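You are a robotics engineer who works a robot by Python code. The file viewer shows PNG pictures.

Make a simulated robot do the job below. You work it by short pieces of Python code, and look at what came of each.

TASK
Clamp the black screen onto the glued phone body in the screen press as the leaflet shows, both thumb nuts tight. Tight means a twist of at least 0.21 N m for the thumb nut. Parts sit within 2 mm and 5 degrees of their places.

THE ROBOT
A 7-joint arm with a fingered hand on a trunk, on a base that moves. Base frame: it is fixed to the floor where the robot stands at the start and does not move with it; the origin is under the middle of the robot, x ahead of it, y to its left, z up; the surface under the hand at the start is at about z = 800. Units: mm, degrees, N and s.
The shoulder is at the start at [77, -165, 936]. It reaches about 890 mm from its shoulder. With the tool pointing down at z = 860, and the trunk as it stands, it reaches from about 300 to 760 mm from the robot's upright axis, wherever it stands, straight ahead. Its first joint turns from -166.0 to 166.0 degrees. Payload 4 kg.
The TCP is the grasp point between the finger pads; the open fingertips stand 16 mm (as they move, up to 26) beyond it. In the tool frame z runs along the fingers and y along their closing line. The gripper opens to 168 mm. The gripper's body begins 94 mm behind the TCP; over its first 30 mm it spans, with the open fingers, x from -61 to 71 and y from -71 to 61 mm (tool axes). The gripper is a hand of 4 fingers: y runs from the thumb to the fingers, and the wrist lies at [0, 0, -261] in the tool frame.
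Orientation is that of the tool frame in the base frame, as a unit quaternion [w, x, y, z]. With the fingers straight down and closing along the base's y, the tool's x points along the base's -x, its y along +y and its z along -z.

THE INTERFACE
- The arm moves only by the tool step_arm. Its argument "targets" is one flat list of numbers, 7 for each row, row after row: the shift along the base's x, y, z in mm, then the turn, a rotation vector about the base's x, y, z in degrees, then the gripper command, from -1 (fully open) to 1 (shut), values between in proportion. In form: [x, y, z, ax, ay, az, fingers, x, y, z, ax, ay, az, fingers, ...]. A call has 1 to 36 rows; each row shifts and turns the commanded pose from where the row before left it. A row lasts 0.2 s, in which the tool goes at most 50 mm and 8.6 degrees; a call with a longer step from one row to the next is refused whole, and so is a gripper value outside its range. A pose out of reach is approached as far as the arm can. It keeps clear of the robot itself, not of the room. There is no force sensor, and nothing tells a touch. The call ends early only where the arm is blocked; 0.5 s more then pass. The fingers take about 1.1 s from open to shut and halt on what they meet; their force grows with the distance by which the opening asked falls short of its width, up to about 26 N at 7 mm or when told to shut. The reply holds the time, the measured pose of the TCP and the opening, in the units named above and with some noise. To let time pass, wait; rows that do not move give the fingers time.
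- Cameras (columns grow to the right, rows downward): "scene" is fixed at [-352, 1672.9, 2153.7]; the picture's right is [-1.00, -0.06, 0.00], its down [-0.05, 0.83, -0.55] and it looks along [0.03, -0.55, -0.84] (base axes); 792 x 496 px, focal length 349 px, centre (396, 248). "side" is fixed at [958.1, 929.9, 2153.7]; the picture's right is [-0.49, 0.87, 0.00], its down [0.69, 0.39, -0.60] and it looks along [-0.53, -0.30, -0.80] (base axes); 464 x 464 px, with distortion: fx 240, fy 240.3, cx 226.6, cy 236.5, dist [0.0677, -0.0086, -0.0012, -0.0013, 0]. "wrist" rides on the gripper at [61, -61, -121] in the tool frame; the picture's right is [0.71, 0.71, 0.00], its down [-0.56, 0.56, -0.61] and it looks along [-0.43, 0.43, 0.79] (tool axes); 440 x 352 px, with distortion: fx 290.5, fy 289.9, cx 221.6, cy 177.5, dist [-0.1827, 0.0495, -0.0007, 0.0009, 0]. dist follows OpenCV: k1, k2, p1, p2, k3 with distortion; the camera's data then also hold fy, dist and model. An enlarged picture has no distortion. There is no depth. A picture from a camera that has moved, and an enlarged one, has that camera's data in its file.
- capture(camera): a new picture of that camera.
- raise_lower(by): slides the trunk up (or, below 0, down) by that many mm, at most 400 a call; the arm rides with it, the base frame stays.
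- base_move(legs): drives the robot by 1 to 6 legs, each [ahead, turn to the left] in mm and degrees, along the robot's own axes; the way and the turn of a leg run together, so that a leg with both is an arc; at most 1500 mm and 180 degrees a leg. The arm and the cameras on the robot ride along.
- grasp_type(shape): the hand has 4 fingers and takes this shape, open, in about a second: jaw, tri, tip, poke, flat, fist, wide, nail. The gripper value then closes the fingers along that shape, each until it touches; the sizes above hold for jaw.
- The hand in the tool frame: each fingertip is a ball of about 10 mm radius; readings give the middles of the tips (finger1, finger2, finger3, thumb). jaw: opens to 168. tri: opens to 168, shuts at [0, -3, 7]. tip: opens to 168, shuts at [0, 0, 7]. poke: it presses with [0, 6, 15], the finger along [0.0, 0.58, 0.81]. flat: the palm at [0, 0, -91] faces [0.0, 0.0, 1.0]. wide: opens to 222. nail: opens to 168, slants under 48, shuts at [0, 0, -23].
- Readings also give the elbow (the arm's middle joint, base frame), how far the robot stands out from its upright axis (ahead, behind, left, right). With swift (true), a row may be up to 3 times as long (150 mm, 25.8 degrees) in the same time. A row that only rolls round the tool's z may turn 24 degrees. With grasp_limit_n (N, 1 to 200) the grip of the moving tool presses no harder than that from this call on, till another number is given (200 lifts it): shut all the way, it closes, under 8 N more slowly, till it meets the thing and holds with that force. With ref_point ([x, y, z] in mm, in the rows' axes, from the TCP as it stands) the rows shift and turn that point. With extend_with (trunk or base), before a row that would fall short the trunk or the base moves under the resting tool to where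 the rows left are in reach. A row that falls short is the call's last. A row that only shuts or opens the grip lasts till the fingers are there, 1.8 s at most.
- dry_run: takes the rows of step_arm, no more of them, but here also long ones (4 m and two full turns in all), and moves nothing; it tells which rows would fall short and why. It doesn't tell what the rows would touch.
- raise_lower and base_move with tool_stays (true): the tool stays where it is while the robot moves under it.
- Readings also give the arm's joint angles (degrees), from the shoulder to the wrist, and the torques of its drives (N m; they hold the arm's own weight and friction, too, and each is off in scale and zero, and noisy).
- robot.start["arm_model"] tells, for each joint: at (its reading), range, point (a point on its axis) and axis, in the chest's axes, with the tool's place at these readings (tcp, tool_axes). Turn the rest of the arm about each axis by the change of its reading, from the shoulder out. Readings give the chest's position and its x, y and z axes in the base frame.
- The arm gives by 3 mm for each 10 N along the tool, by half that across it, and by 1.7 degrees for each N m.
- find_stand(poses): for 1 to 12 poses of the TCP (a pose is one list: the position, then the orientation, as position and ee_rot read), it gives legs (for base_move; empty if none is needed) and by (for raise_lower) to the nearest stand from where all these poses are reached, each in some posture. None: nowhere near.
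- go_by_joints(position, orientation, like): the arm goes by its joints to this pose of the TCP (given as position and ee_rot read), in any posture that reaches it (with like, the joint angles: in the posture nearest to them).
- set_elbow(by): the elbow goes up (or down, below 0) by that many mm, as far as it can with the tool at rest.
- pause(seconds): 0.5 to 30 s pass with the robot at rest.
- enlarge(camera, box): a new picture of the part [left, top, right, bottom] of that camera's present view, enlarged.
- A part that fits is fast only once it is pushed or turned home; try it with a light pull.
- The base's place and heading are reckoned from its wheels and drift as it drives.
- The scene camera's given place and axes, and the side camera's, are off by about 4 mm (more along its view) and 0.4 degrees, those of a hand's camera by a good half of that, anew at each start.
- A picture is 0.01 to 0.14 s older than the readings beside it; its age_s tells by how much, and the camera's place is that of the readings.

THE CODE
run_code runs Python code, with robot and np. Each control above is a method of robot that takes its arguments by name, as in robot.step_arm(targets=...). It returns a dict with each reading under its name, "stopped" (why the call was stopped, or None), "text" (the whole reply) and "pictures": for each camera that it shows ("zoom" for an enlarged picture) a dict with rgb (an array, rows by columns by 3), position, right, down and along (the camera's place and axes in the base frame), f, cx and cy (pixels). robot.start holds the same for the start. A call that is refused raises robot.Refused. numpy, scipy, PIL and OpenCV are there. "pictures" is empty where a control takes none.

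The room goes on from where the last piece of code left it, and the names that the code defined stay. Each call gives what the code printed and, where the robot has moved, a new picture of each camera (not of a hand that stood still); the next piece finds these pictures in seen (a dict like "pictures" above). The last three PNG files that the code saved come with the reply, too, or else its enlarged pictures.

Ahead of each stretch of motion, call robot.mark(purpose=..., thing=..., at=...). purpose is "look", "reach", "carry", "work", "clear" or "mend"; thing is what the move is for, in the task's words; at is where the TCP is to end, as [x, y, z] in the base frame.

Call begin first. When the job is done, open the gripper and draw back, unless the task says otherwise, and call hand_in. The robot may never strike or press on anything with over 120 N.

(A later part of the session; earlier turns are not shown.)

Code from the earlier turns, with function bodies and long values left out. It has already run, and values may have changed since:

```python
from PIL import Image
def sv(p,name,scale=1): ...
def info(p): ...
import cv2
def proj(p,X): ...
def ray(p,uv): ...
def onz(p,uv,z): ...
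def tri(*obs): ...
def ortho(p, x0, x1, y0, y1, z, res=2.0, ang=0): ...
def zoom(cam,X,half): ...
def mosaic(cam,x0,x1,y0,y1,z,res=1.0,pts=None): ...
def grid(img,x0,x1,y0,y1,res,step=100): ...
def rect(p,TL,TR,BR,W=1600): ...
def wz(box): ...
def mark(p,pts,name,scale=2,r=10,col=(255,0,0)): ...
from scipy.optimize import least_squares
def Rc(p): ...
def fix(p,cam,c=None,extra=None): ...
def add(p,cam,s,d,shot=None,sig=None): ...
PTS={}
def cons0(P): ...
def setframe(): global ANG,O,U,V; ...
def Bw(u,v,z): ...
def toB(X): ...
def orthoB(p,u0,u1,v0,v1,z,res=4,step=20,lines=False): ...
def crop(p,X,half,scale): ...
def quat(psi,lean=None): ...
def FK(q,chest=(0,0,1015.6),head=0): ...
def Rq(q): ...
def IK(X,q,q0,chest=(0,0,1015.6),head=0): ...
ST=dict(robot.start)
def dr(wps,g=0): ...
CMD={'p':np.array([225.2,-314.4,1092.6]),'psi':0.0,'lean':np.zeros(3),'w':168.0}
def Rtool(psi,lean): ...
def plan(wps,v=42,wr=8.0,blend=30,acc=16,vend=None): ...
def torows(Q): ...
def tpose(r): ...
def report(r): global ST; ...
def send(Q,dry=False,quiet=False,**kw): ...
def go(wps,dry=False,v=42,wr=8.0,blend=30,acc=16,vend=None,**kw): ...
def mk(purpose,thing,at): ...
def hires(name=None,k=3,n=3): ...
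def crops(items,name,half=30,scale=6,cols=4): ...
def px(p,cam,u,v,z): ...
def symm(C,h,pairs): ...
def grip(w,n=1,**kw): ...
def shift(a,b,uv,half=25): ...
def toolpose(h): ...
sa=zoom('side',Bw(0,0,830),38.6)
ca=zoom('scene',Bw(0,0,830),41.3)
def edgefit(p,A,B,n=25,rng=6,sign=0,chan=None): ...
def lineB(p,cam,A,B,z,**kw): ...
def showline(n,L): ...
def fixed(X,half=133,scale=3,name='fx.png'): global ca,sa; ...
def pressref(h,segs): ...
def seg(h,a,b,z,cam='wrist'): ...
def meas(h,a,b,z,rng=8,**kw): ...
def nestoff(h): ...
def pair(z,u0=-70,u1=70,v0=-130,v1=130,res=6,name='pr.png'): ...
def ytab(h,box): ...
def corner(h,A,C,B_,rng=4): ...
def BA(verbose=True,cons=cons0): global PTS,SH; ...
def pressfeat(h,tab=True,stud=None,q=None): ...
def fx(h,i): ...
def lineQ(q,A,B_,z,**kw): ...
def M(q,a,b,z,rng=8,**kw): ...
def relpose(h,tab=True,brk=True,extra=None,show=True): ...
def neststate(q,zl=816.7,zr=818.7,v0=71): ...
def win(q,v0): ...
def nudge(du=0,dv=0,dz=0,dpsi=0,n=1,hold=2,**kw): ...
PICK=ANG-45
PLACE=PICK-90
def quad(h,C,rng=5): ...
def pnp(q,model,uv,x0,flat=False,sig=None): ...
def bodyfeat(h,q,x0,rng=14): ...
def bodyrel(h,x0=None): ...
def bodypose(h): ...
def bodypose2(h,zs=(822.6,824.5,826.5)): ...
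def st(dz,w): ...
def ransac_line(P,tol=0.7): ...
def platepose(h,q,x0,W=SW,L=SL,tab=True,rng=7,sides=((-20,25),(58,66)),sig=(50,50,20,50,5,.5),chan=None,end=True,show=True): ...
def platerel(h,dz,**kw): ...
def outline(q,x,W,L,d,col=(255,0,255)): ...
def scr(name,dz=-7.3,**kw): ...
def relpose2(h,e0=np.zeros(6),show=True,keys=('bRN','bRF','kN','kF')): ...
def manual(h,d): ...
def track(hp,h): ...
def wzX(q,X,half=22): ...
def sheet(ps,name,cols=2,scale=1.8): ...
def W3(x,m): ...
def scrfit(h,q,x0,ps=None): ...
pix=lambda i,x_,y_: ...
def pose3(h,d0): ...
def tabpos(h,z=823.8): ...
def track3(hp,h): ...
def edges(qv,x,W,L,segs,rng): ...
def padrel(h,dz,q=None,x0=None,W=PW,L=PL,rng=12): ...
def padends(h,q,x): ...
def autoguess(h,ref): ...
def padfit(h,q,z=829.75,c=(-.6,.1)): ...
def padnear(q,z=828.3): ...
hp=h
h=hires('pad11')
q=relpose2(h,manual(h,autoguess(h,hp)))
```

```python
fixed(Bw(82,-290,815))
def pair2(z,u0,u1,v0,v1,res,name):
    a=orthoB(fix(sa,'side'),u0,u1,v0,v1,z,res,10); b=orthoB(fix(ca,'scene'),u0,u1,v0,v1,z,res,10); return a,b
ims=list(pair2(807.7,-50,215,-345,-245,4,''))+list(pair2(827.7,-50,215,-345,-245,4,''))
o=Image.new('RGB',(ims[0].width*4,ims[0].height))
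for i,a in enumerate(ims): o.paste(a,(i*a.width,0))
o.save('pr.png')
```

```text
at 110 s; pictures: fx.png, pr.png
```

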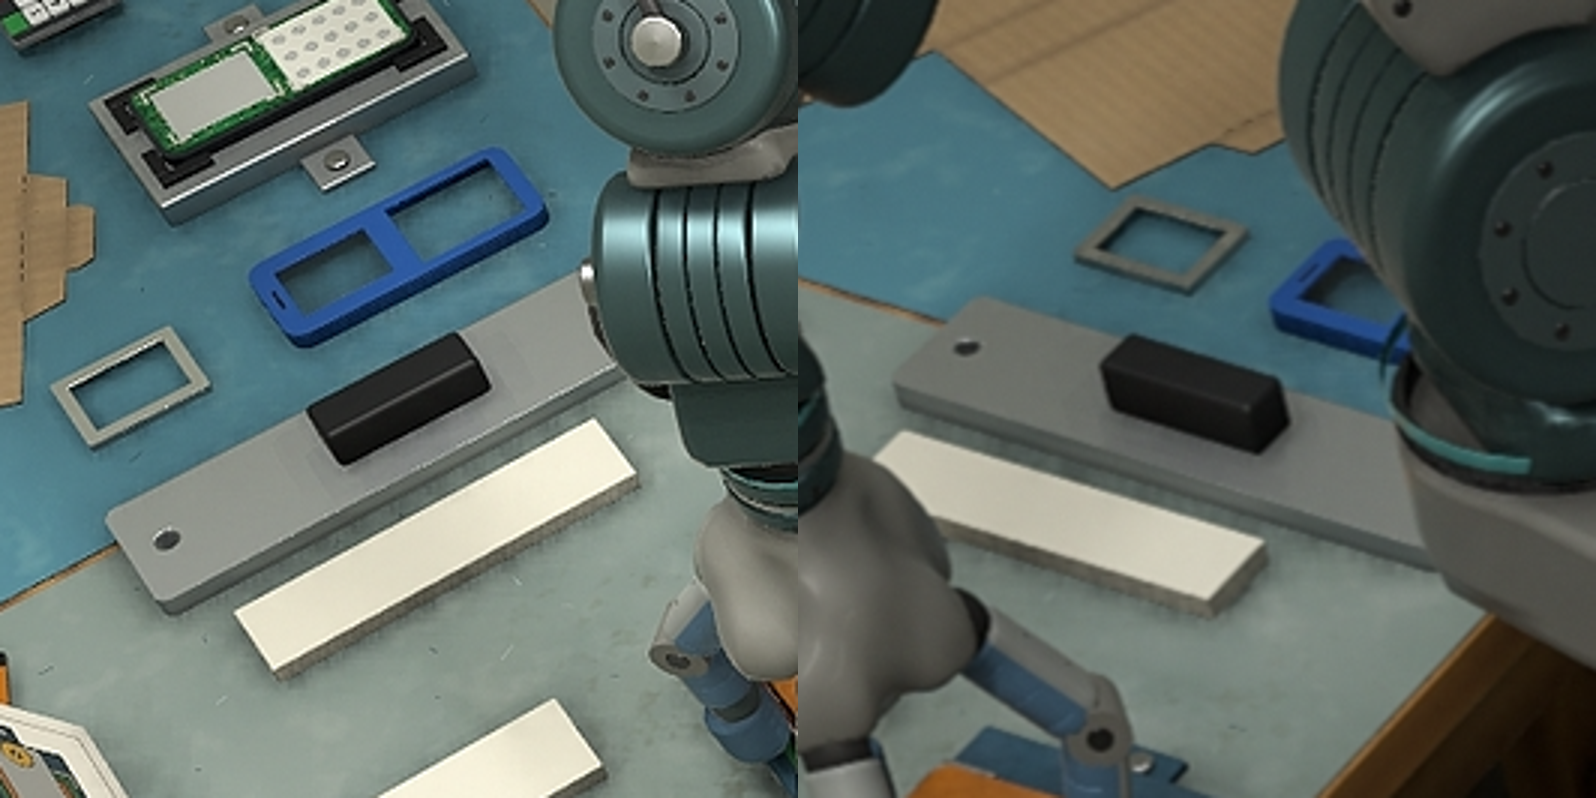

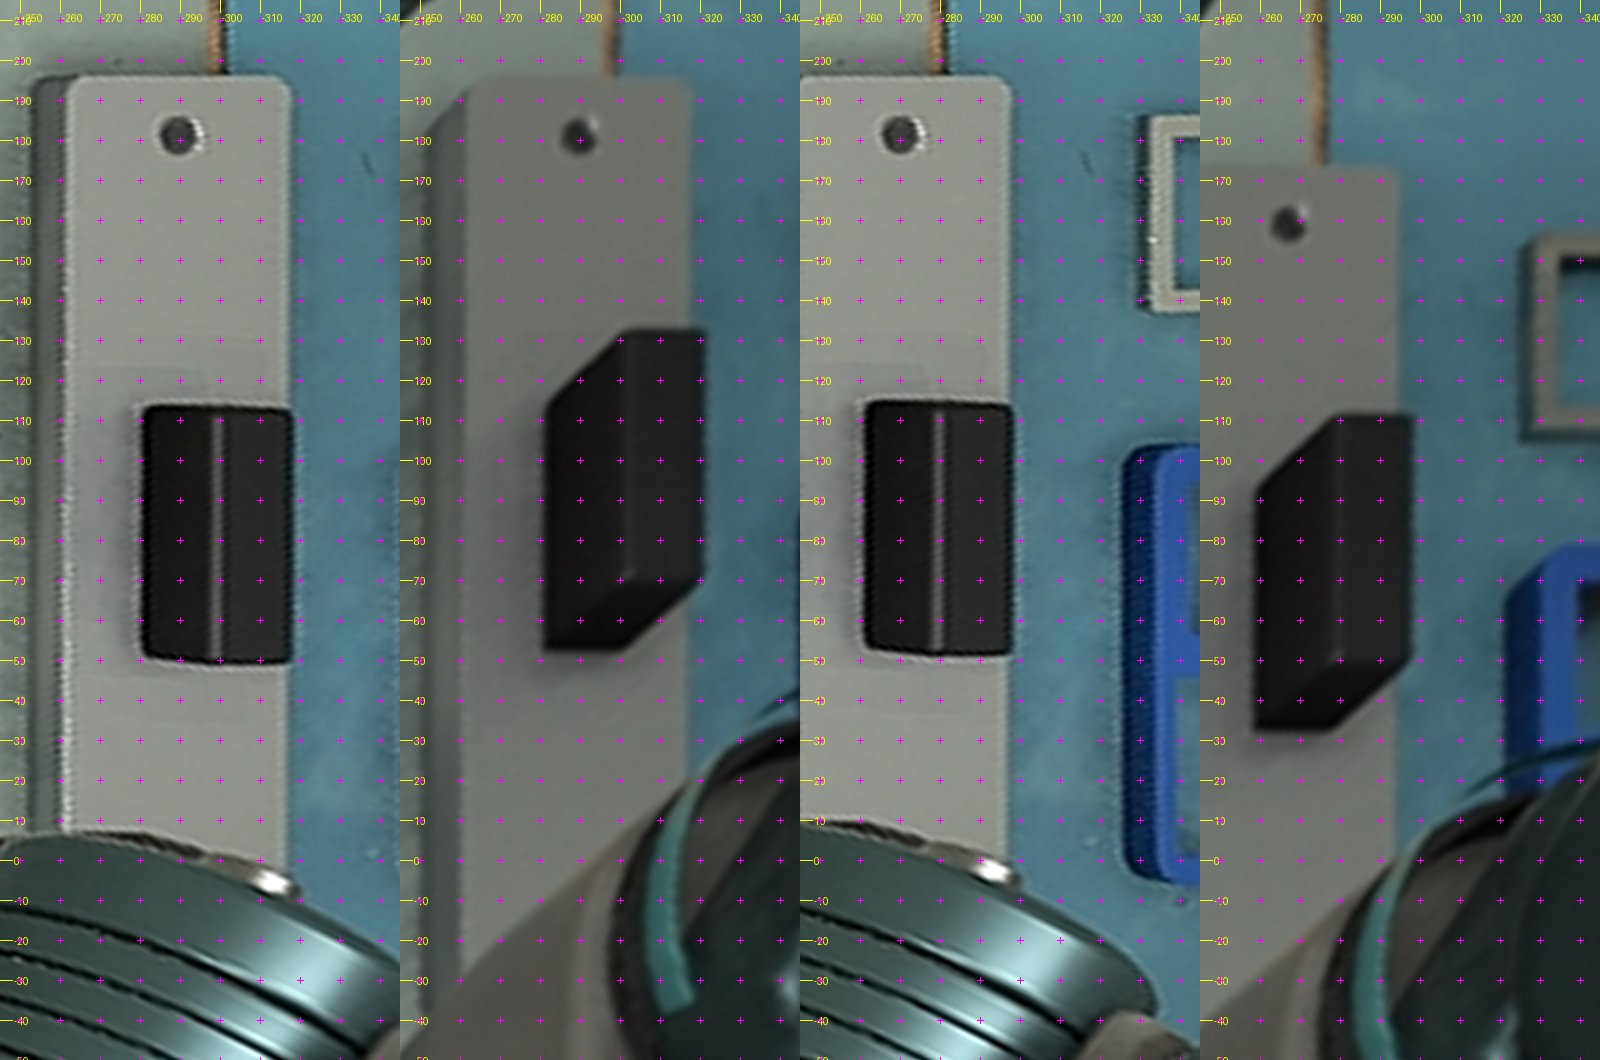

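```python
b=toB(CMD['p']); T=Bw(81.5,-289,852)
go([dict(p=Bw(b[0],b[1],856))],v=12,acc=6,vend=12,quiet=True)
hP=hires('pad_done')
mk('reach','grey bar',Bw(82,-290,829))
r=go([dict(p=Bw(b[0]+4,b[1]-8,890),psi=PLACE+3,w=110,blend=25),dict(p=Bw(78,-278,890),psi=PICK-3,w=50,blend=30),dict(p=T,psi=PICK-0.4,w=48)],v=42,acc=13,vend=6,grasp_limit_n=30)
h=hires('bar0'); sv(h,'h.png'); sv(hP,'c.png',.7)
```

```text
t 114.6 stop None | B [  82.2 -288.7  850.5] err [ 0.7  0.3 -1.5] psi -66.59 / -66.81 lean [ 0.03  0.25 -0.  ] w 48.8
  q [76.1, -58.7, 3.6, 127.9, 0.1, 48.6, -40.7] tau [0.06, -0.49, -8.89, -5.2, 0.12, 0.02, 0.02] chest [0.2, -0.3, 1015.1]
  tips [[33.0, 0.0, 5.9], [-0.2, 32.6, 6.4], [-33.0, -0.3, 5.9], [0.0, -34.3, 5.7]]
at 115 s; pictures: scene, wrist, side, h.png, c.png
```

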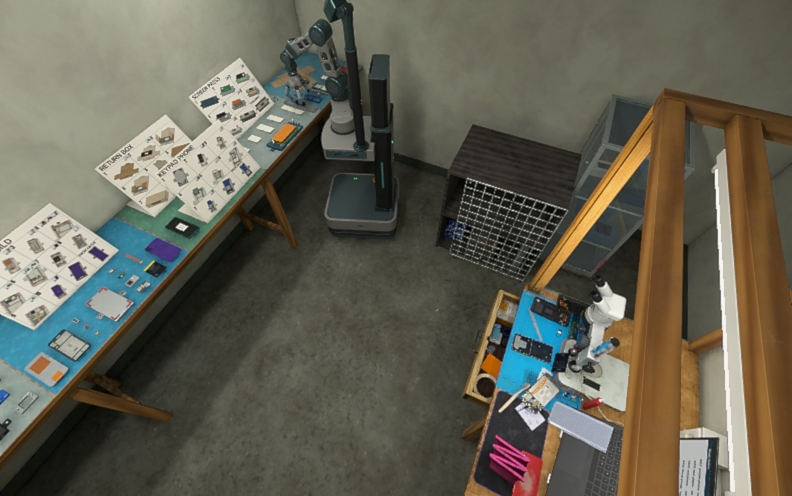

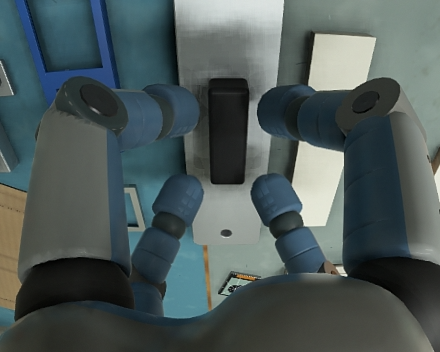

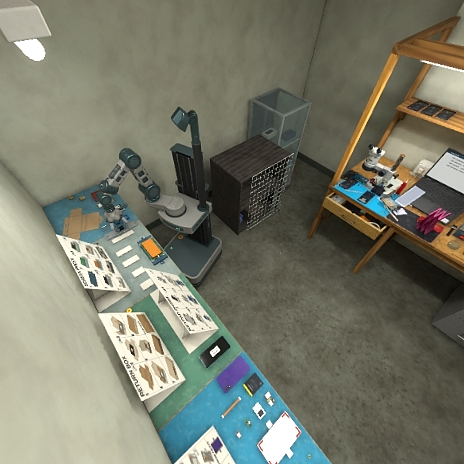

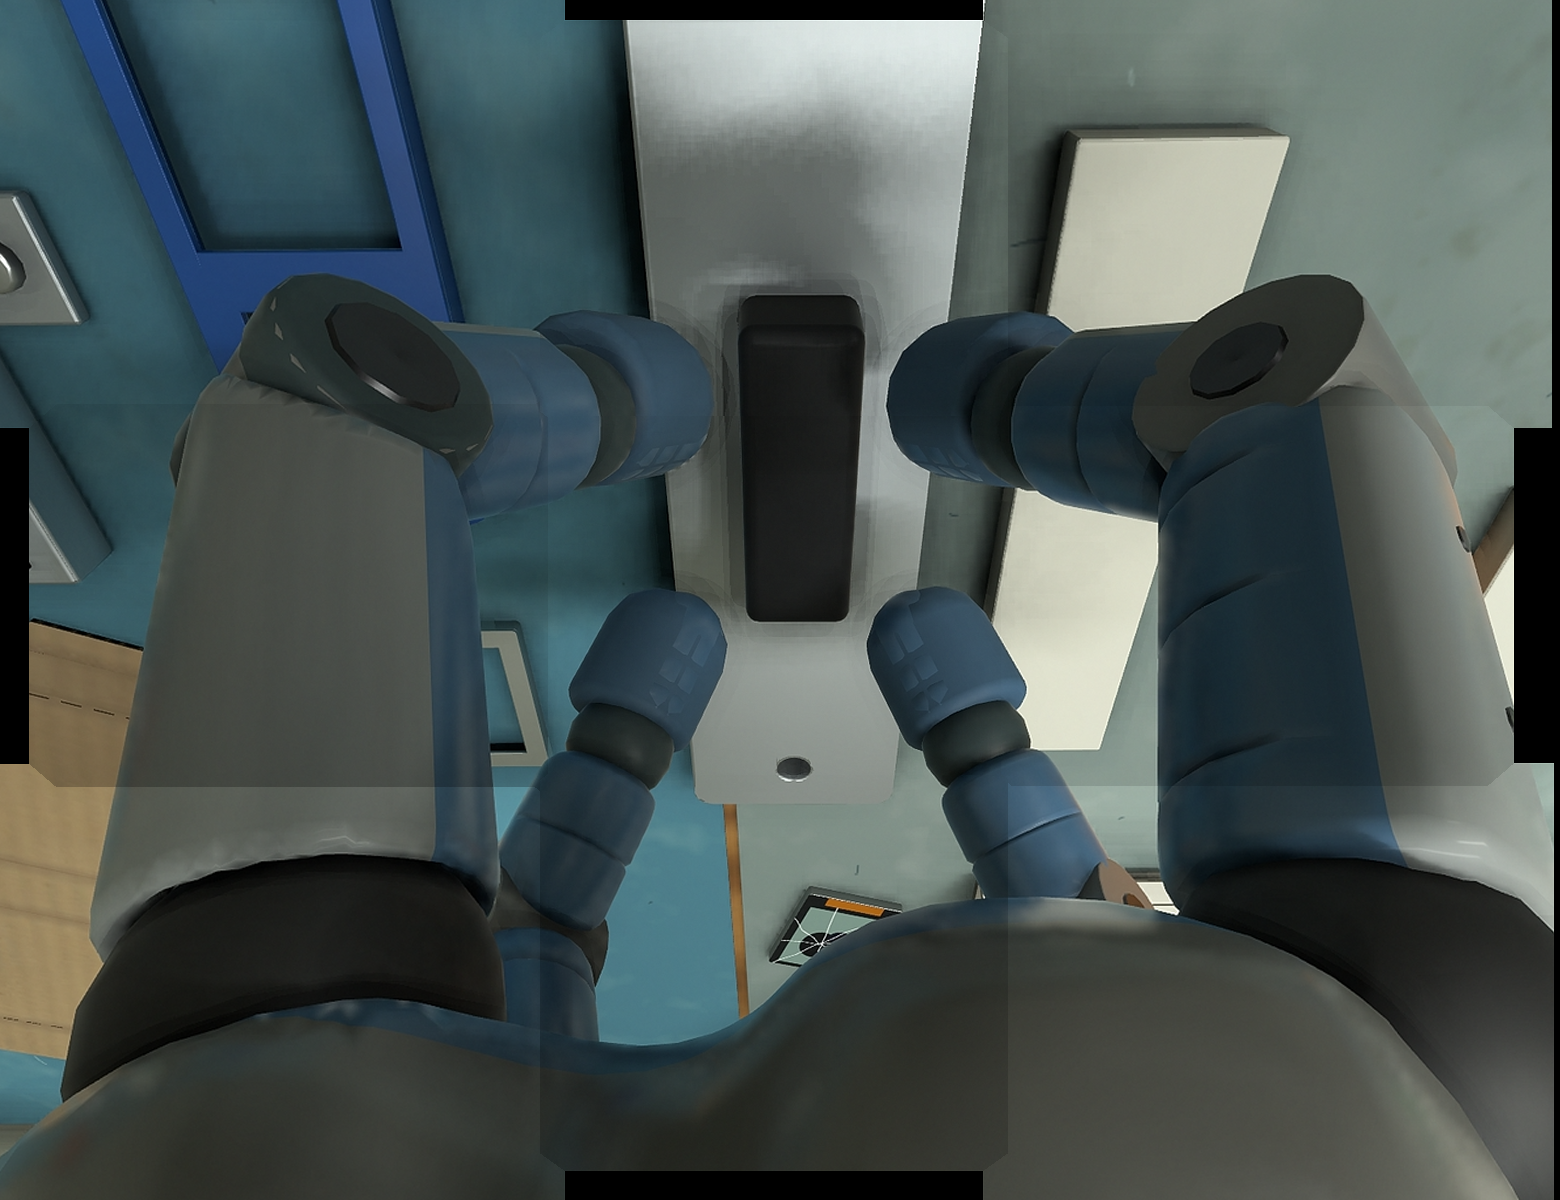

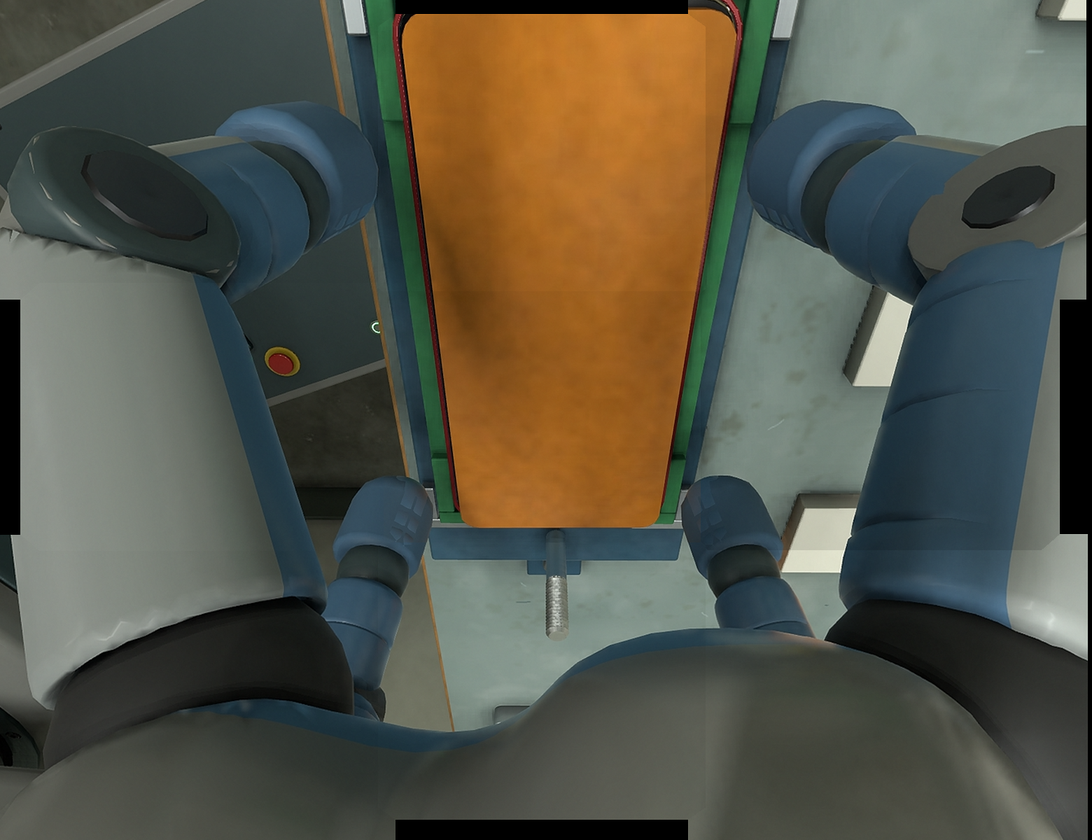

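```python
q=fix(h,'wrist'); tp=toB(toolpose(h)[0]); print('tool',tp.round(2),'psi',tpose(ST)[0]-PICK)
for z in (807,807.7,808.4):
    for s in (-1,1):
        A,B_=proj(q,[Bw(5,-290+27.3*s,z),Bw(48,-290+27.3*s,z)]); P=ransac_line(edgefit(h,A,B_,n=15,rng=10)); 
        A,B_=proj(q,[Bw(96,-290+27.3*s,z),Bw(116,-290+27.3*s,z)]); P2=ransac_line(edgefit(h,A,B_,n=15,rng=10)); 
        a=np.mean([toB(onz(q,p,z)) for p in P],0); b=np.mean([toB(onz(q,p,z)) for p in P2],0); print(z,s,a[:2].round(2),b[:2].round(2),np.degrees((b[1]-a[1])/(b[0]-a[0])).round(2))
    print('hole',toB(onz(q,(794.3,769.5),z)).round(2),'handle foot',toB(onz(q,(800,295.5),z)).round(2),'end',toB(onz(q,(794,803),z)).round(2))
print('handle far top',toB(onz(q,(797,621),825.7)).round(2),[toB(onz(q,p,824.7)).round(2) for p in[(739,345),(864,345),(747,605),(849,605)]])
ps=[wzX(q,Bw(181,-290,807.7),14),wzX(q,Bw(55,-290,815),26)]; sheet(ps,'c.png')
```

```text
tool [  81.25 -290.76  848.88] psi -0.1719567011669909
807 -1 [  32.83 -317.83] [ 105.91 -318.29] -0.37
807 1 [  26.8  -262.16] [ 105.82 -262.6 ] -0.32
hole [ 180.16 -290.8   807.  ] handle foot [  50.75 -290.01  807.  ] end [ 194.32 -290.86  807.  ]
807.7 -1 [  32.82 -317.72] [ 105.9  -318.18] -0.36
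807.7 1 [  26.78 -262.3 ] [ 105.8  -262.74] -0.32
hole [ 179.37 -290.81  807.7 ] handle foot [  50.52 -290.02  807.7 ] end [ 193.46 -290.87  807.7 ]
808.4 -1 [  32.8  -317.61] [ 105.89 -318.08] -0.37
808.4 1 [  26.76 -262.43] [ 105.78 -262.87] -0.32
hole [ 178.57 -290.82  808.4 ] handle foot [  50.28 -290.04  808.4 ] end [ 192.6  -290.88  808.4 ]
handle far top [ 112.59 -290.62  825.7 ] [array([  53.15, -300.67,  824.7 ]), array([  53.32, -279.48,  824.7 ]), array([ 109.01, -301.05,  824.7 ]), array([ 109.19, -279.77,  824.7 ])]
at 115 s; pictures: c.png
```

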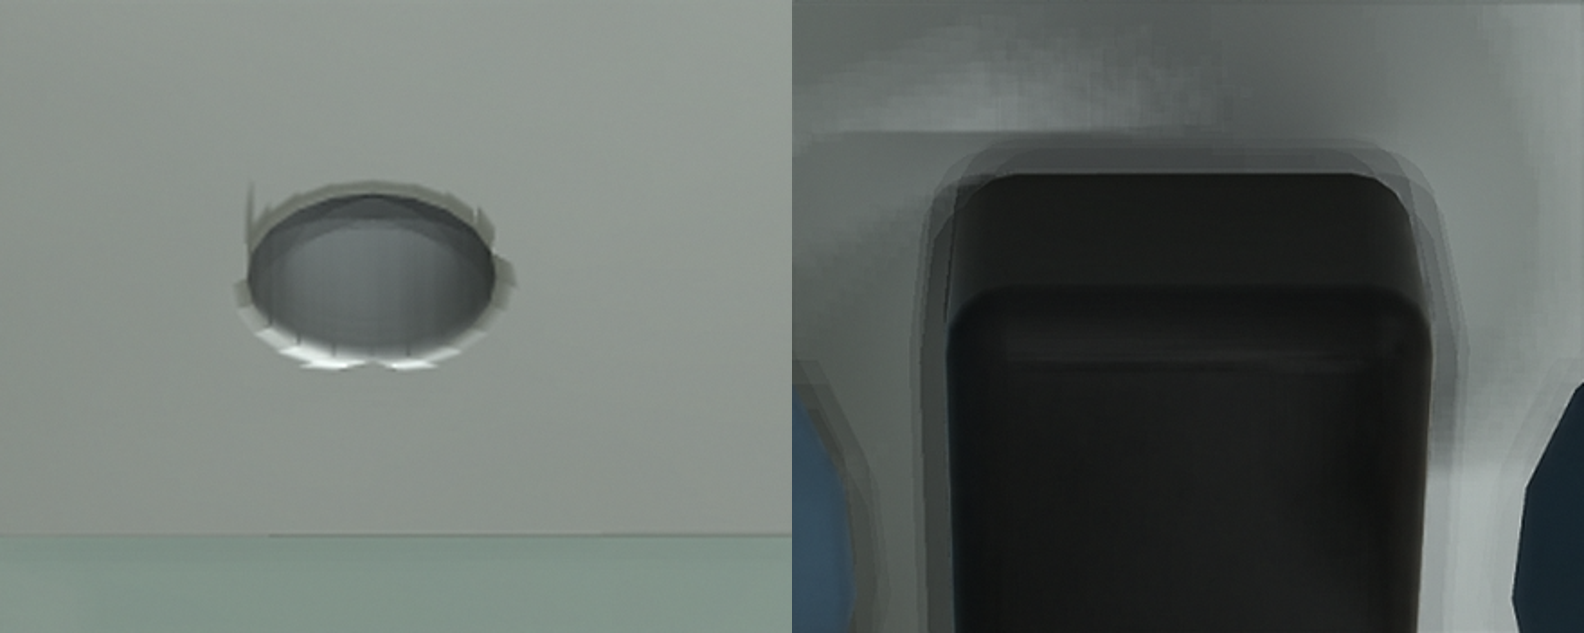

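```python
nudge(du=0.3,dv=0.4,dz=-22,dpsi=-0.15,n=4,hold=0,quiet=True)
grip(22,n=5,grasp_limit_n=26)
h=hires('bar1'); sv(h,'h.png')
BWd=27.75
def barfit(h,q,x0,sig=(5,5,5,5,3,3),rng=8):
    """bar pose (top face centre) from its long edges, the far hole and the handle's foot"""
    x=np.array(x0,float); segs=[((-74,s*BWd,0),(-38,s*BWd,0)) for s in(-1,1)]+[((103,s*BWd,0),(108,s*BWd,0)) for s in ()]+[((112.9,-18,0),(112.9,18,0)),((-30.9,-6,0),(-30.9,6,0))]
    for it in range(2):
        E=[]
        for a,b in segs:
            A,B_=proj(q,W3(x,[a,b])); E.append(ransac_line(edgefit(h,A,B_,n=15,rng=rng if it==0 else 3)))
        p=wzX(q,W3(x,[98.73,0,0])[0],14); g=p['rgb'].astype(float).sum(2); bg=np.median(g); m=(g<bg*.88).astype(np.uint8)
        n,lab,st,cen=cv2.connectedComponentsWithStats(m); c0=proj(p,W3(x,[98.73,0,0]))[0]; i=1+np.argmin(np.linalg.norm(cen[1:]-c0,axis=1)+1e3*(st[1:,4]<800))
        l,t,w_,h_=st[i,:4]; HP=np.array([l+w_/2,t])   # middle across, near lip
        def f(y):
            r_=[]
            for (a,b),P in zip(segs,E):
                A,B_=proj(q,W3(y,[a,b])); d=B_-A; r_.append((P-A)@np.array([-d[1],d[0]])/np.linalg.norm(d))
            r_.append((proj(p,W3(y,[98.73-4.55,0,0]))[0]-HP)/1.0)
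            return np.r_[np.concatenate(r_),(y-x0)/np.array(sig)]
        s=least_squares(f,x,loss='soft_l1'); x=s.x
    print('bar',x[:3].round(2),'ypr',x[3:].round(2),'rms',np.sqrt(np.mean(s.fun[:-6]**2)).round(2),'hole px',w_,'dia',(w_/p['f']*np.dot(W3(x,[98.73,0,0])[0]-q['position'],q['along'])).round(2))
    return x
q=fix(h,'wrist'); tp=toB(toolpose(h)[0]); x=barfit(h,q,[tp[0],tp[1],807.2,-.34,0,0]); print('rel',(x[:3]-tp).round(2),'tool',tp.round(2),'psi',tpose(ST)[0]-PICK); sv(h,'h.png')
```

```text
t 118.0 stop None | B [  83.4 -290.2  829.9] err [ 1.6 -1.6 -0.1] psi -66.74 / -66.96 lean [-0.13  0.22 -0.  ] w 36.6
  q [75.8, -58.5, 6.6, 129.6, 0.1, 43.9, -40.6] tau [-0.51, 0.32, -9.57, -6.16, 0.13, 0.18, -0.03] chest [0.2, -0.4, 1015.1]
  tips [[24.7, 0.3, 4.9], [-0.3, 24.4, 5.6], [-23.9, 0.3, 5.0], [0.0, -24.6, 4.6]]
bar [  80.82 -290.47  810.47] ypr [-0.2  -0.22 -0.56] rms 1.07 hole px 163 dia 10.25
rel [ -2.1   -0.14 -18.02] tool [  82.92 -290.33  828.49] psi -0.33066432186411987
at 118 s; pictures: scene, wrist, side, h.png
```

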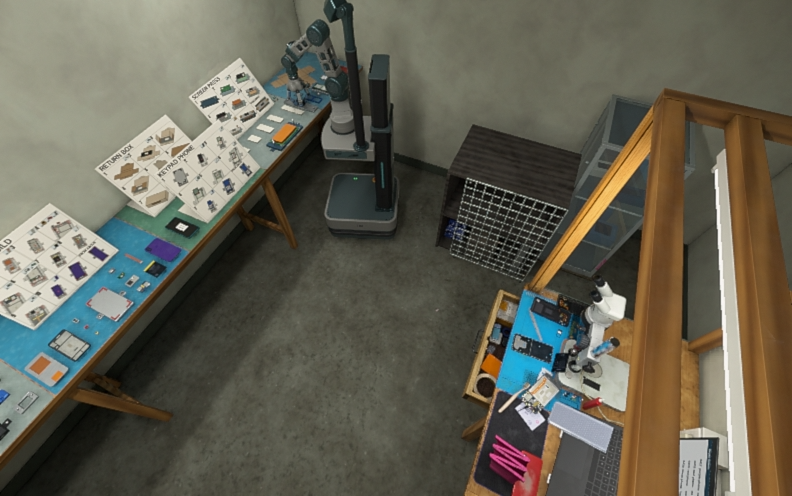

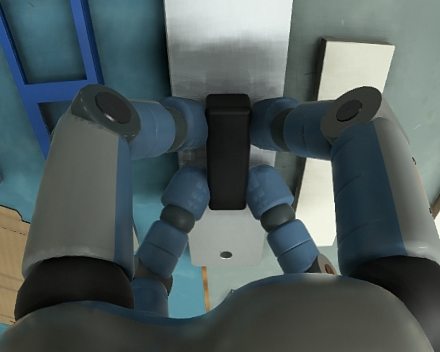

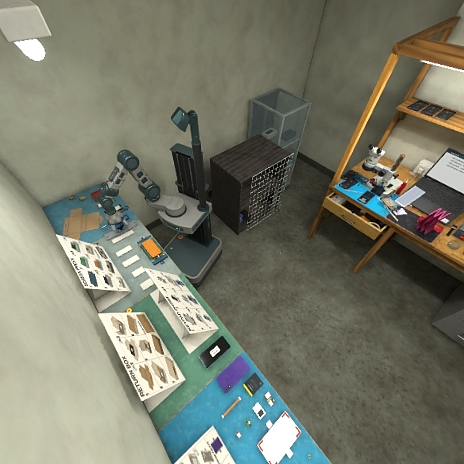

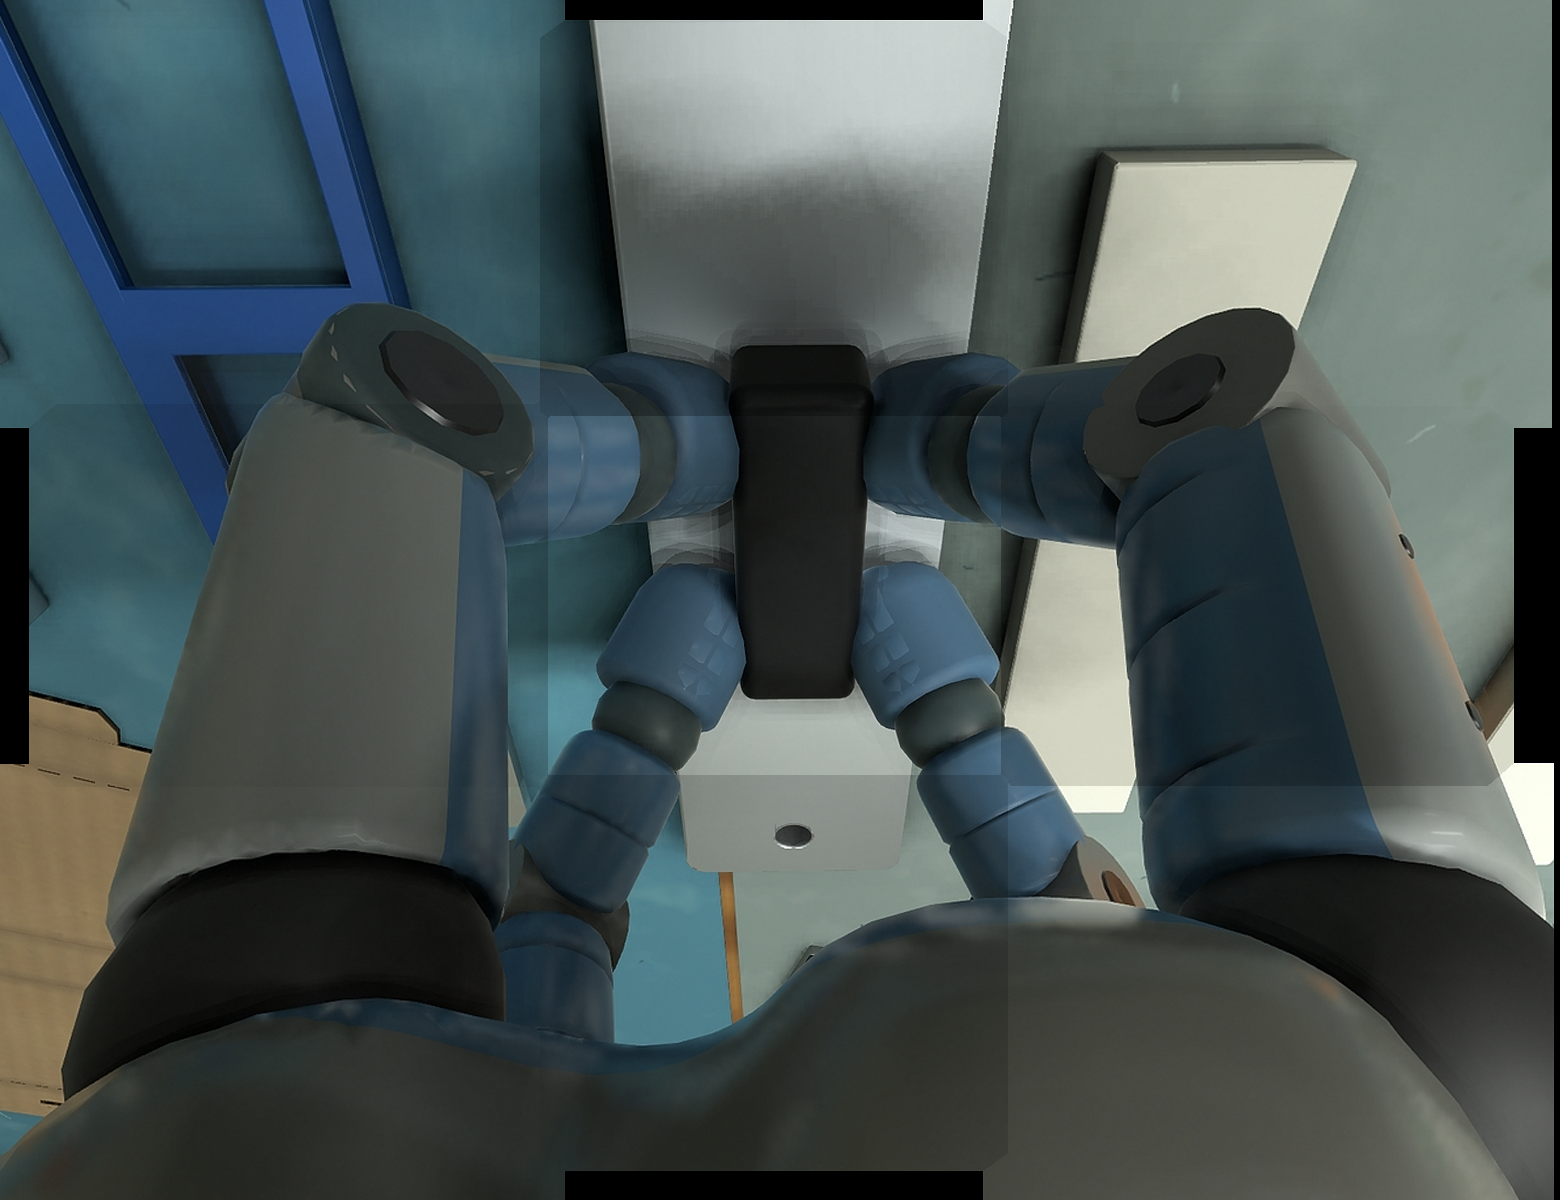

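```python
def holepx(p):
    g=p['rgb'].astype(float).sum(2); bg=np.median(g); m=(g<bg*.85).astype(np.uint8)
    n,lab,st,cen=cv2.connectedComponentsWithStats(m); i=1+np.argmin(np.linalg.norm(cen[1:]-[220,176],axis=1)+1e3*(st[1:,4]<800)); return st[i,:4]
p=ps[0]; l,t,w_,h_=holepx(p); print(l,t,w_,h_)
for uv in[(l+w_/2,t),(l,t+44),(l+w_,t+44),(372/1.8,194/1.8),(249/1.8,280/1.8),(494/1.8,274/1.8),(372/1.8,357/1.8),(372/1.8,535/1.8)]: print(np.round(uv,1),toB(onz(p,uv,807)).round(2))
print(toB(onz(ps[1],(1180/1.8-440,173/1.8),807)).round(2))
ps1=[wzX(q,W3(x,[98.73,0,0])[0],14),wzX(q,W3(x,[-31,0,5])[0],26)]; sheet(ps1,'c.png')
```

```text
132 101 154 97
[209. 101.] [ 174.61 -290.75  807.  ]
[132 145] [ 178.89 -295.91  807.  ]
[286 145] [ 178.98 -285.57  807.  ]
[206.7 107.8] [ 175.27 -290.9   807.  ]
[138.3 155.6] [ 179.95 -295.5   807.  ]
[274.4 152.2] [ 179.69 -286.33  807.  ]
[206.7 198.3] [ 184.31 -290.89  807.  ]
[206.7 297.2] [ 194.68 -290.87  807.  ]
[  50.64 -290.21  807.  ]
at 118 s; pictures: c.png
```

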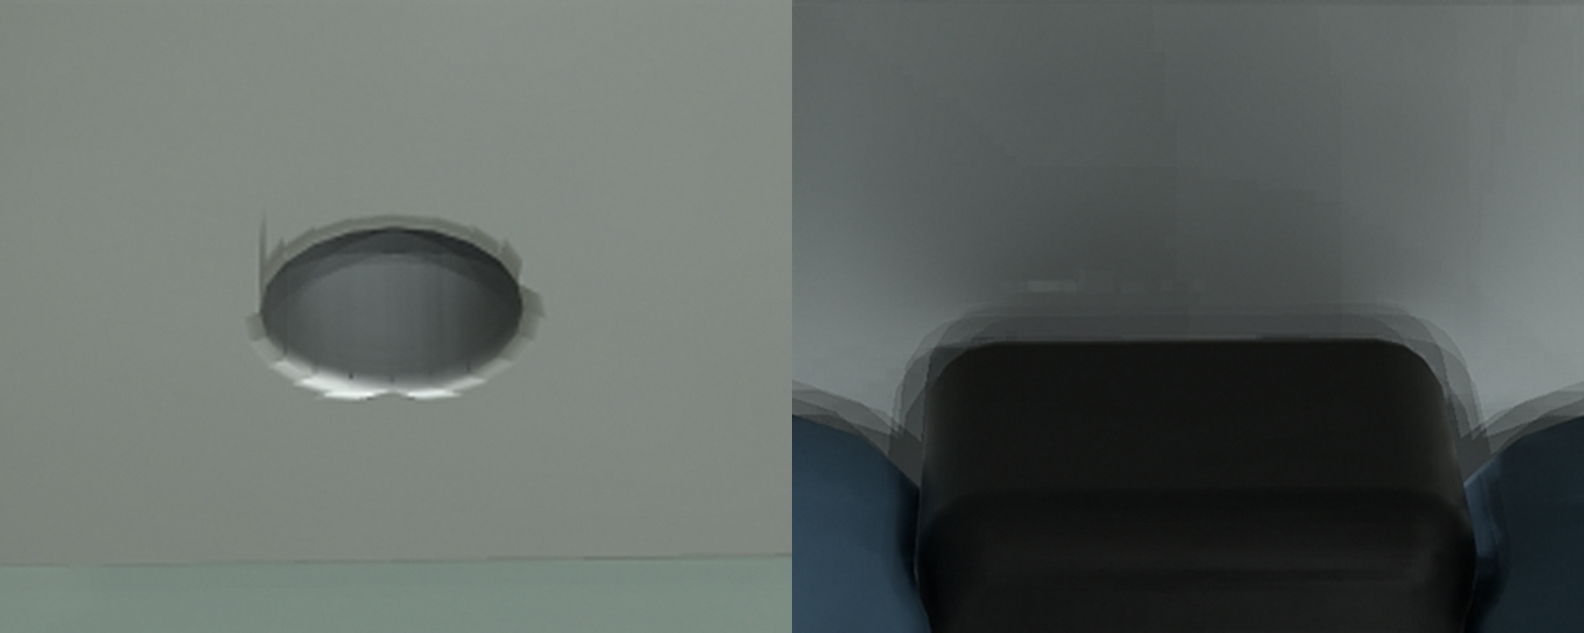

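```python
BWd=27.9
def barfit(h,q,x0,sig=(5,5,5,5,3,3),rng=8,far=True):
    x=np.array(x0,float); segs=[((-72,s*BWd,0),(-38,s*BWd,0)) for s in(-1,1)]+([((90,s*BWd,0),(106,s*BWd,0)) for s in (-1,1)] if far else [])+[((113.5,-18,0),(113.5,18,0)),((-30.85,-6,0),(-30.85,6,0))]
    p=wzX(q,W3(x,[98.73,0,0])[0],14); l,t,w_,h_=holepx(p); HP=np.array([l+w_/2-2,t])
    for it in range(3):
        E=[]
        for a,b in segs:
            A,B_=proj(q,W3(x,[a,b])); E.append(ransac_line(edgefit(h,A,B_,n=15,rng=rng if it==0 else 4)))
        def f(y):
            r_=[]
            for (a,b),P in zip(segs,E):
                A,B_=proj(q,W3(y,[a,b])); d=B_-A; r_.append((P-A)@np.array([-d[1],d[0]])/np.linalg.norm(d))
            r_.append((proj(p,W3(y,[98.73-5.2,0,0]))[0]-HP)/1.0)
            return np.r_[np.concatenate(r_),(y-x0)/np.array(sig)]
        s=least_squares(f,x,loss='soft_l1'); x=s.x
    k=np.cumsum([0]+[len(e) for e in E]); print('bar',x[:3].round(2),'ypr',x[3:].round(2),'res',[round(float(s.fun[k[i]:k[i+1]].mean()),1) for i in range(len(E))],s.fun[k[-1]:k[-1]+2].round(1))
    print('  holes',toB(W3(x,[-98.73,0,0])[0]).round(2),toB(W3(x,[98.73,0,0])[0]).round(2))
    return x
x=barfit(h,q,x); print('rel',(x[:3]-tp).round(2),'tool',tp.round(2),'psi',tpose(ST)[0]-PICK)
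```

```text
bar [  81.09 -290.48  809.74] ypr [-0.25 -0.29 -0.88] res [0.1, -0.1, -1.9, 1.3, 0.2, -0.2] [-0.3 -4.3]
  holes [ -17.64 -290.05  809.24] [ 179.82 -290.92  810.24]
rel [ -1.84  -0.15 -18.75] tool [  82.92 -290.33  828.49] psi -0.33066432186411987
at 118 s; pictures: 926_zoom.png
```

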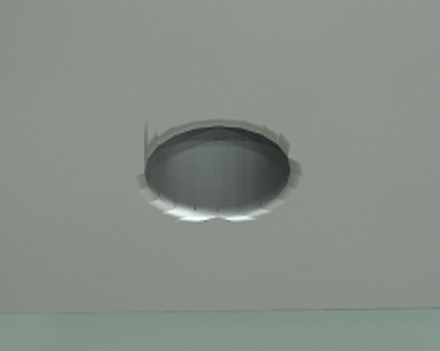

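```python
b=toB(CMD['p']); T=Bw(-0.9,-1.6,892)
mk('carry','grey bar',Bw(-0.9,-1.6,858))
r=go([dict(p=Bw(b[0],b[1]+4,890),blend=35),dict(p=Bw(50,-190,906),psi=PICK-32,blend=60),dict(p=Bw(0,-6,906),psi=PLACE+1,blend=12),dict(p=T,psi=PLACE-0.35)],v=32,wr=7.5,acc=8,vend=3.5)
h=hires('bar2'); sv(h,'h.png'); fixed(Bw(0,0,850),half=150)
```

```text
t 122.6 stop None | B [  0.3  -1.6 891.4] err [ 1.2  0.  -0.6] psi -156.23 / -156.76 lean [ 0.09  0.14 -0.  ] w 36.6
  q [33.9, -68.3, -9.5, 133.1, -0.1, 56.4, 100.9] tau [-0.19, 0.07, -6.69, -6.81, 0.03, -0.04, -0.05] chest [0.0, -0.5, 1017.5]
  tips [[24.7, 0.3, 4.9], [-0.3, 24.4, 5.6], [-23.9, 0.3, 5.0], [0.0, -24.6, 4.6]]
at 123 s; pictures: scene, wrist, side, h.png, fx.png
```

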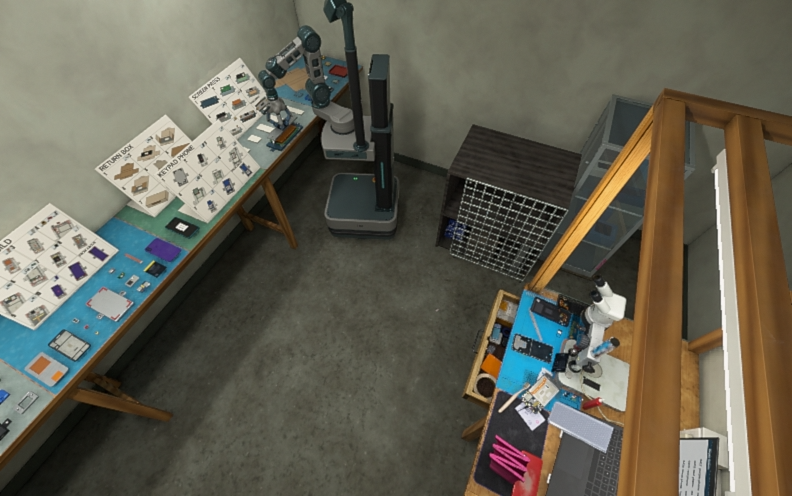

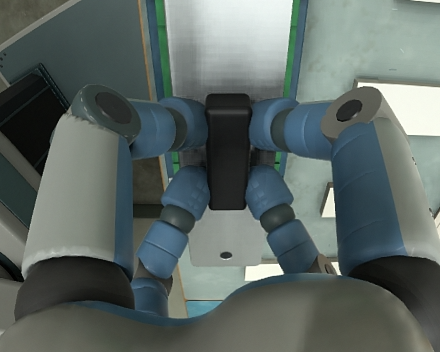

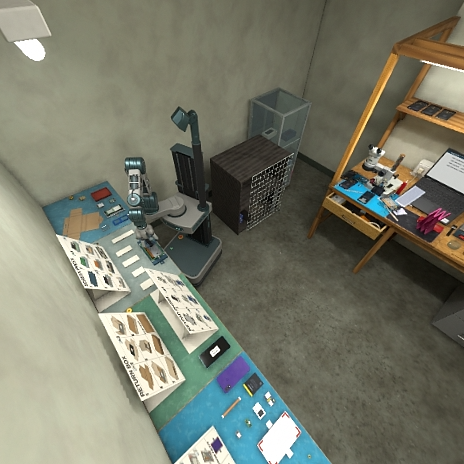

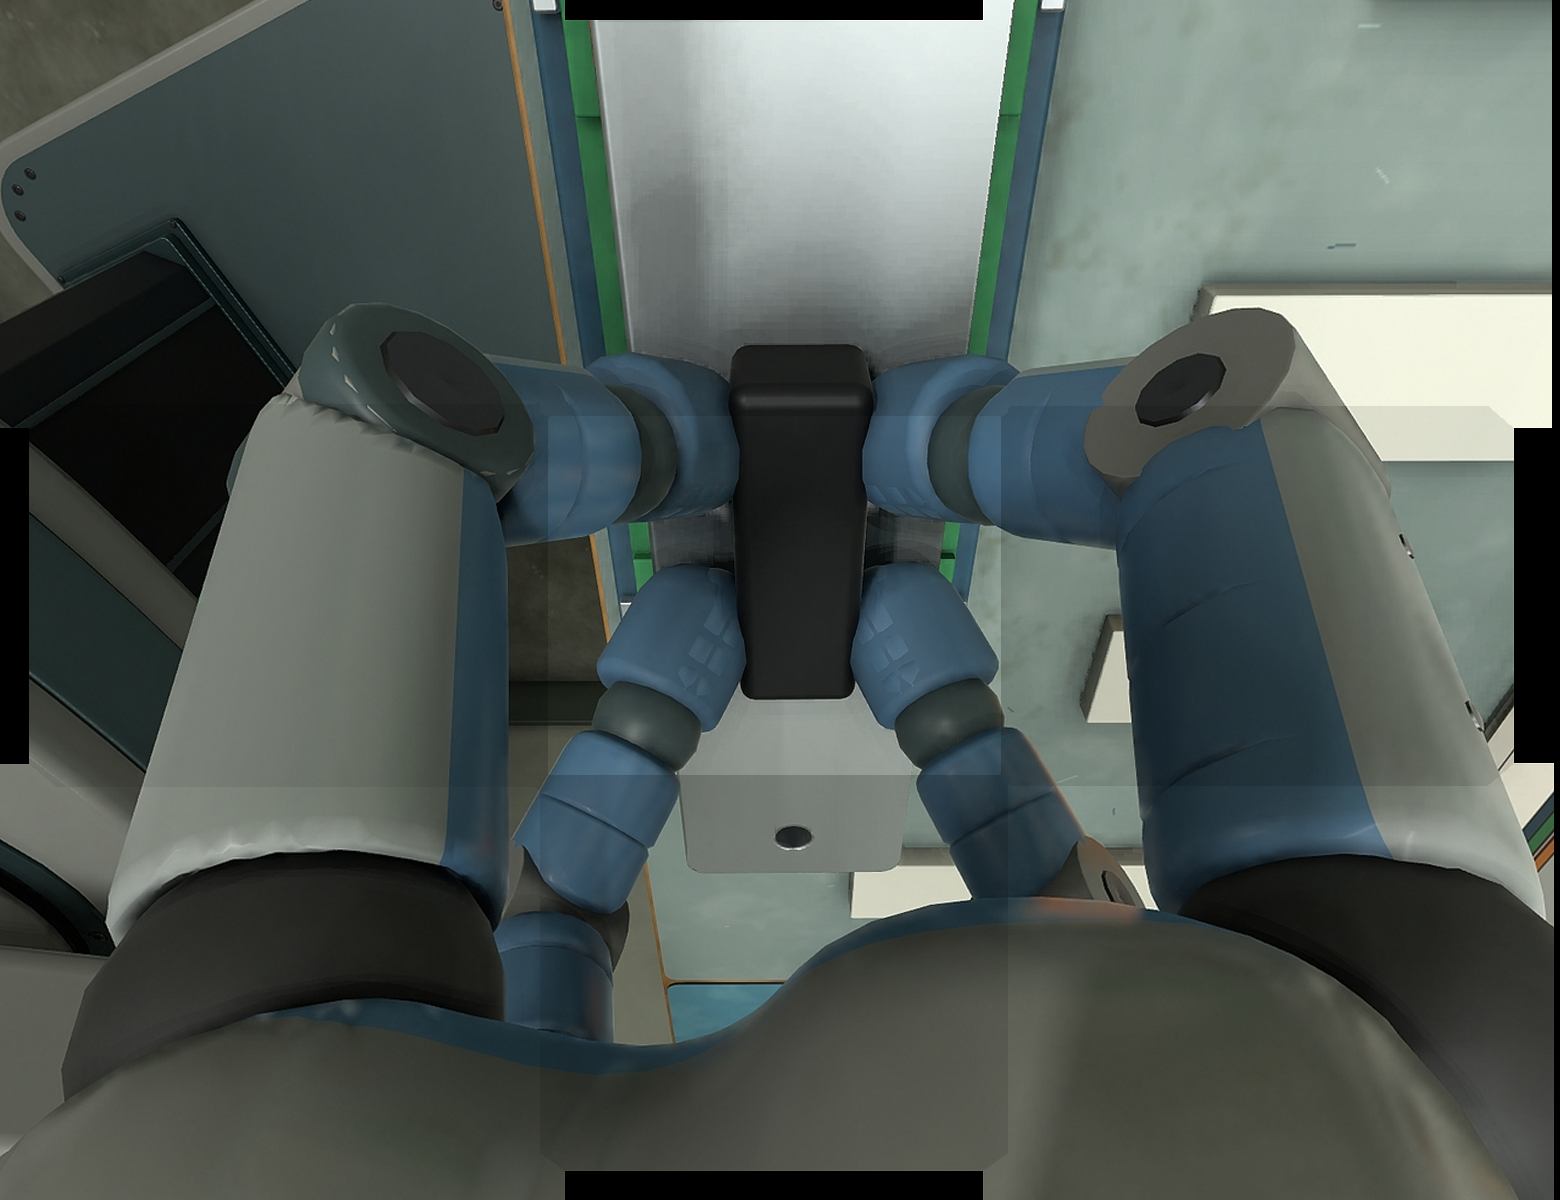

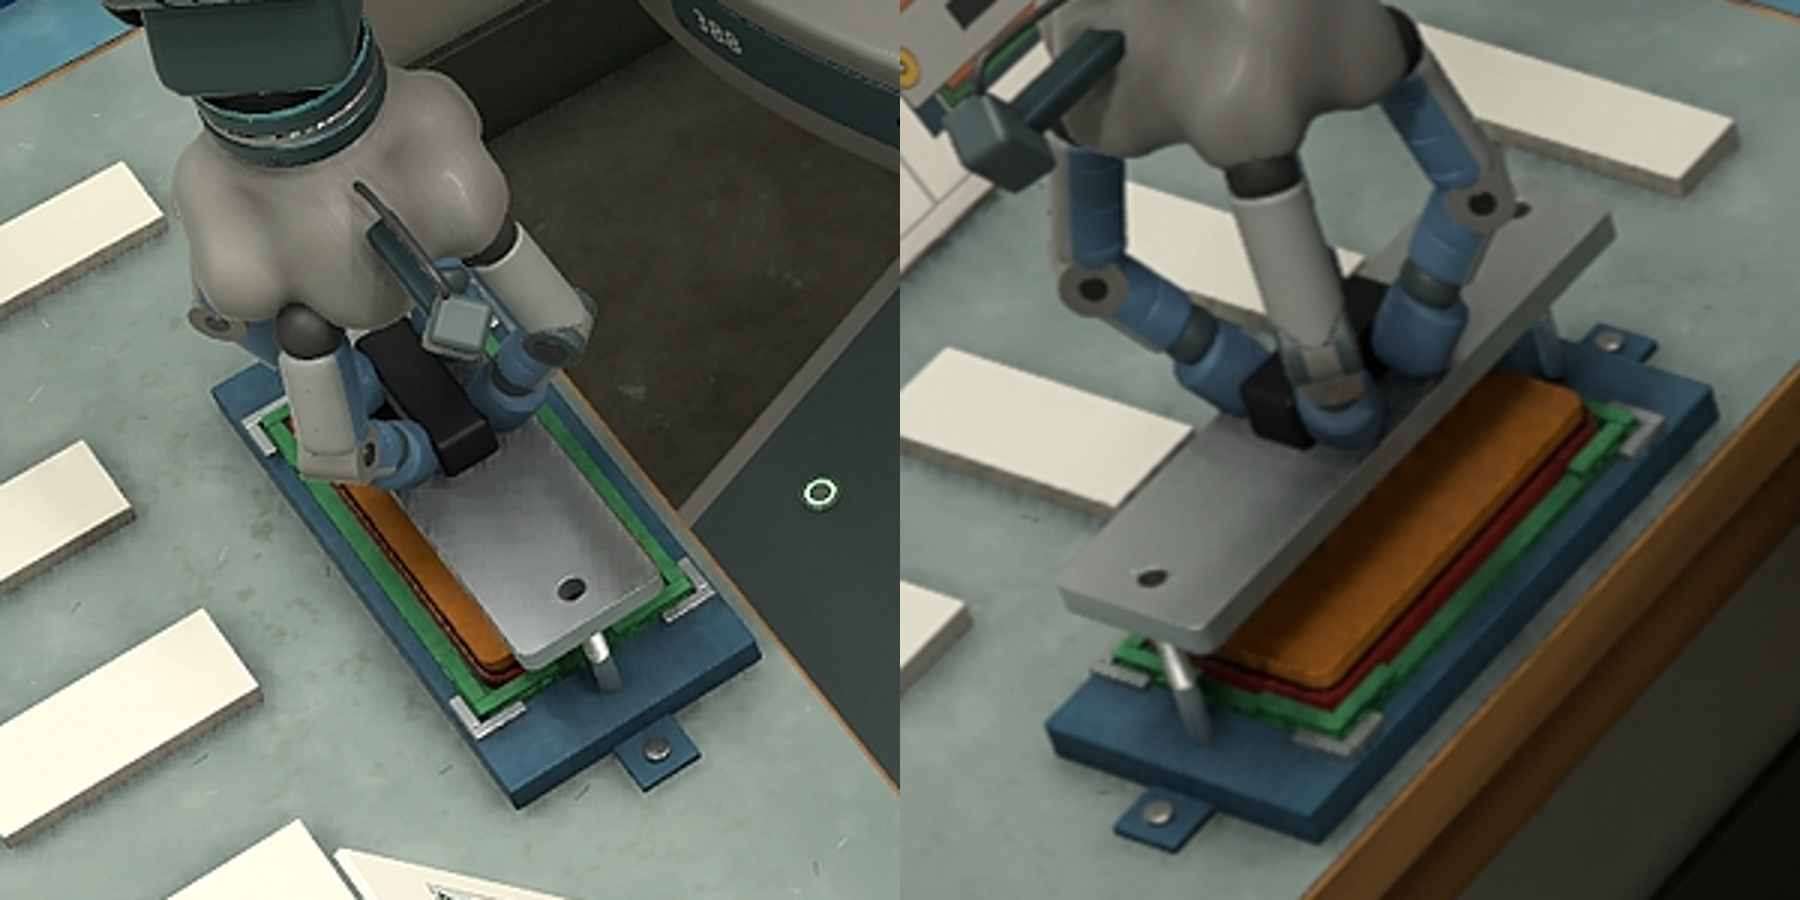

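```python
q=fix(h,'wrist')
crops([(h,np.clip(proj(q,PTS[k])[0],-100,2000),k) for k in('kN','kF','w1','w2')],'c.png',half=30,scale=6,cols=4)
qs=fix(sa,'side'); qc=fix(ca,'scene')
crops([(qs,proj(qs,Bw(0,98.73,871.5))[0],'side hole'),(qc,proj(qc,Bw(0,98.73,871.5))[0],'scene hole'),(qc,proj(qc,Bw(0,-98.73,871.5))[0],'scene holeR'),(qs,proj(qs,Bw(0,98.73,810.7))[0],'side foot'),(qc,proj(qc,Bw(0,98.73,810.7))[0],'scene foot')],'c2.png',half=16,scale=10,cols=5)
```

```text
at 123 s; pictures: c.png, c2.png
```

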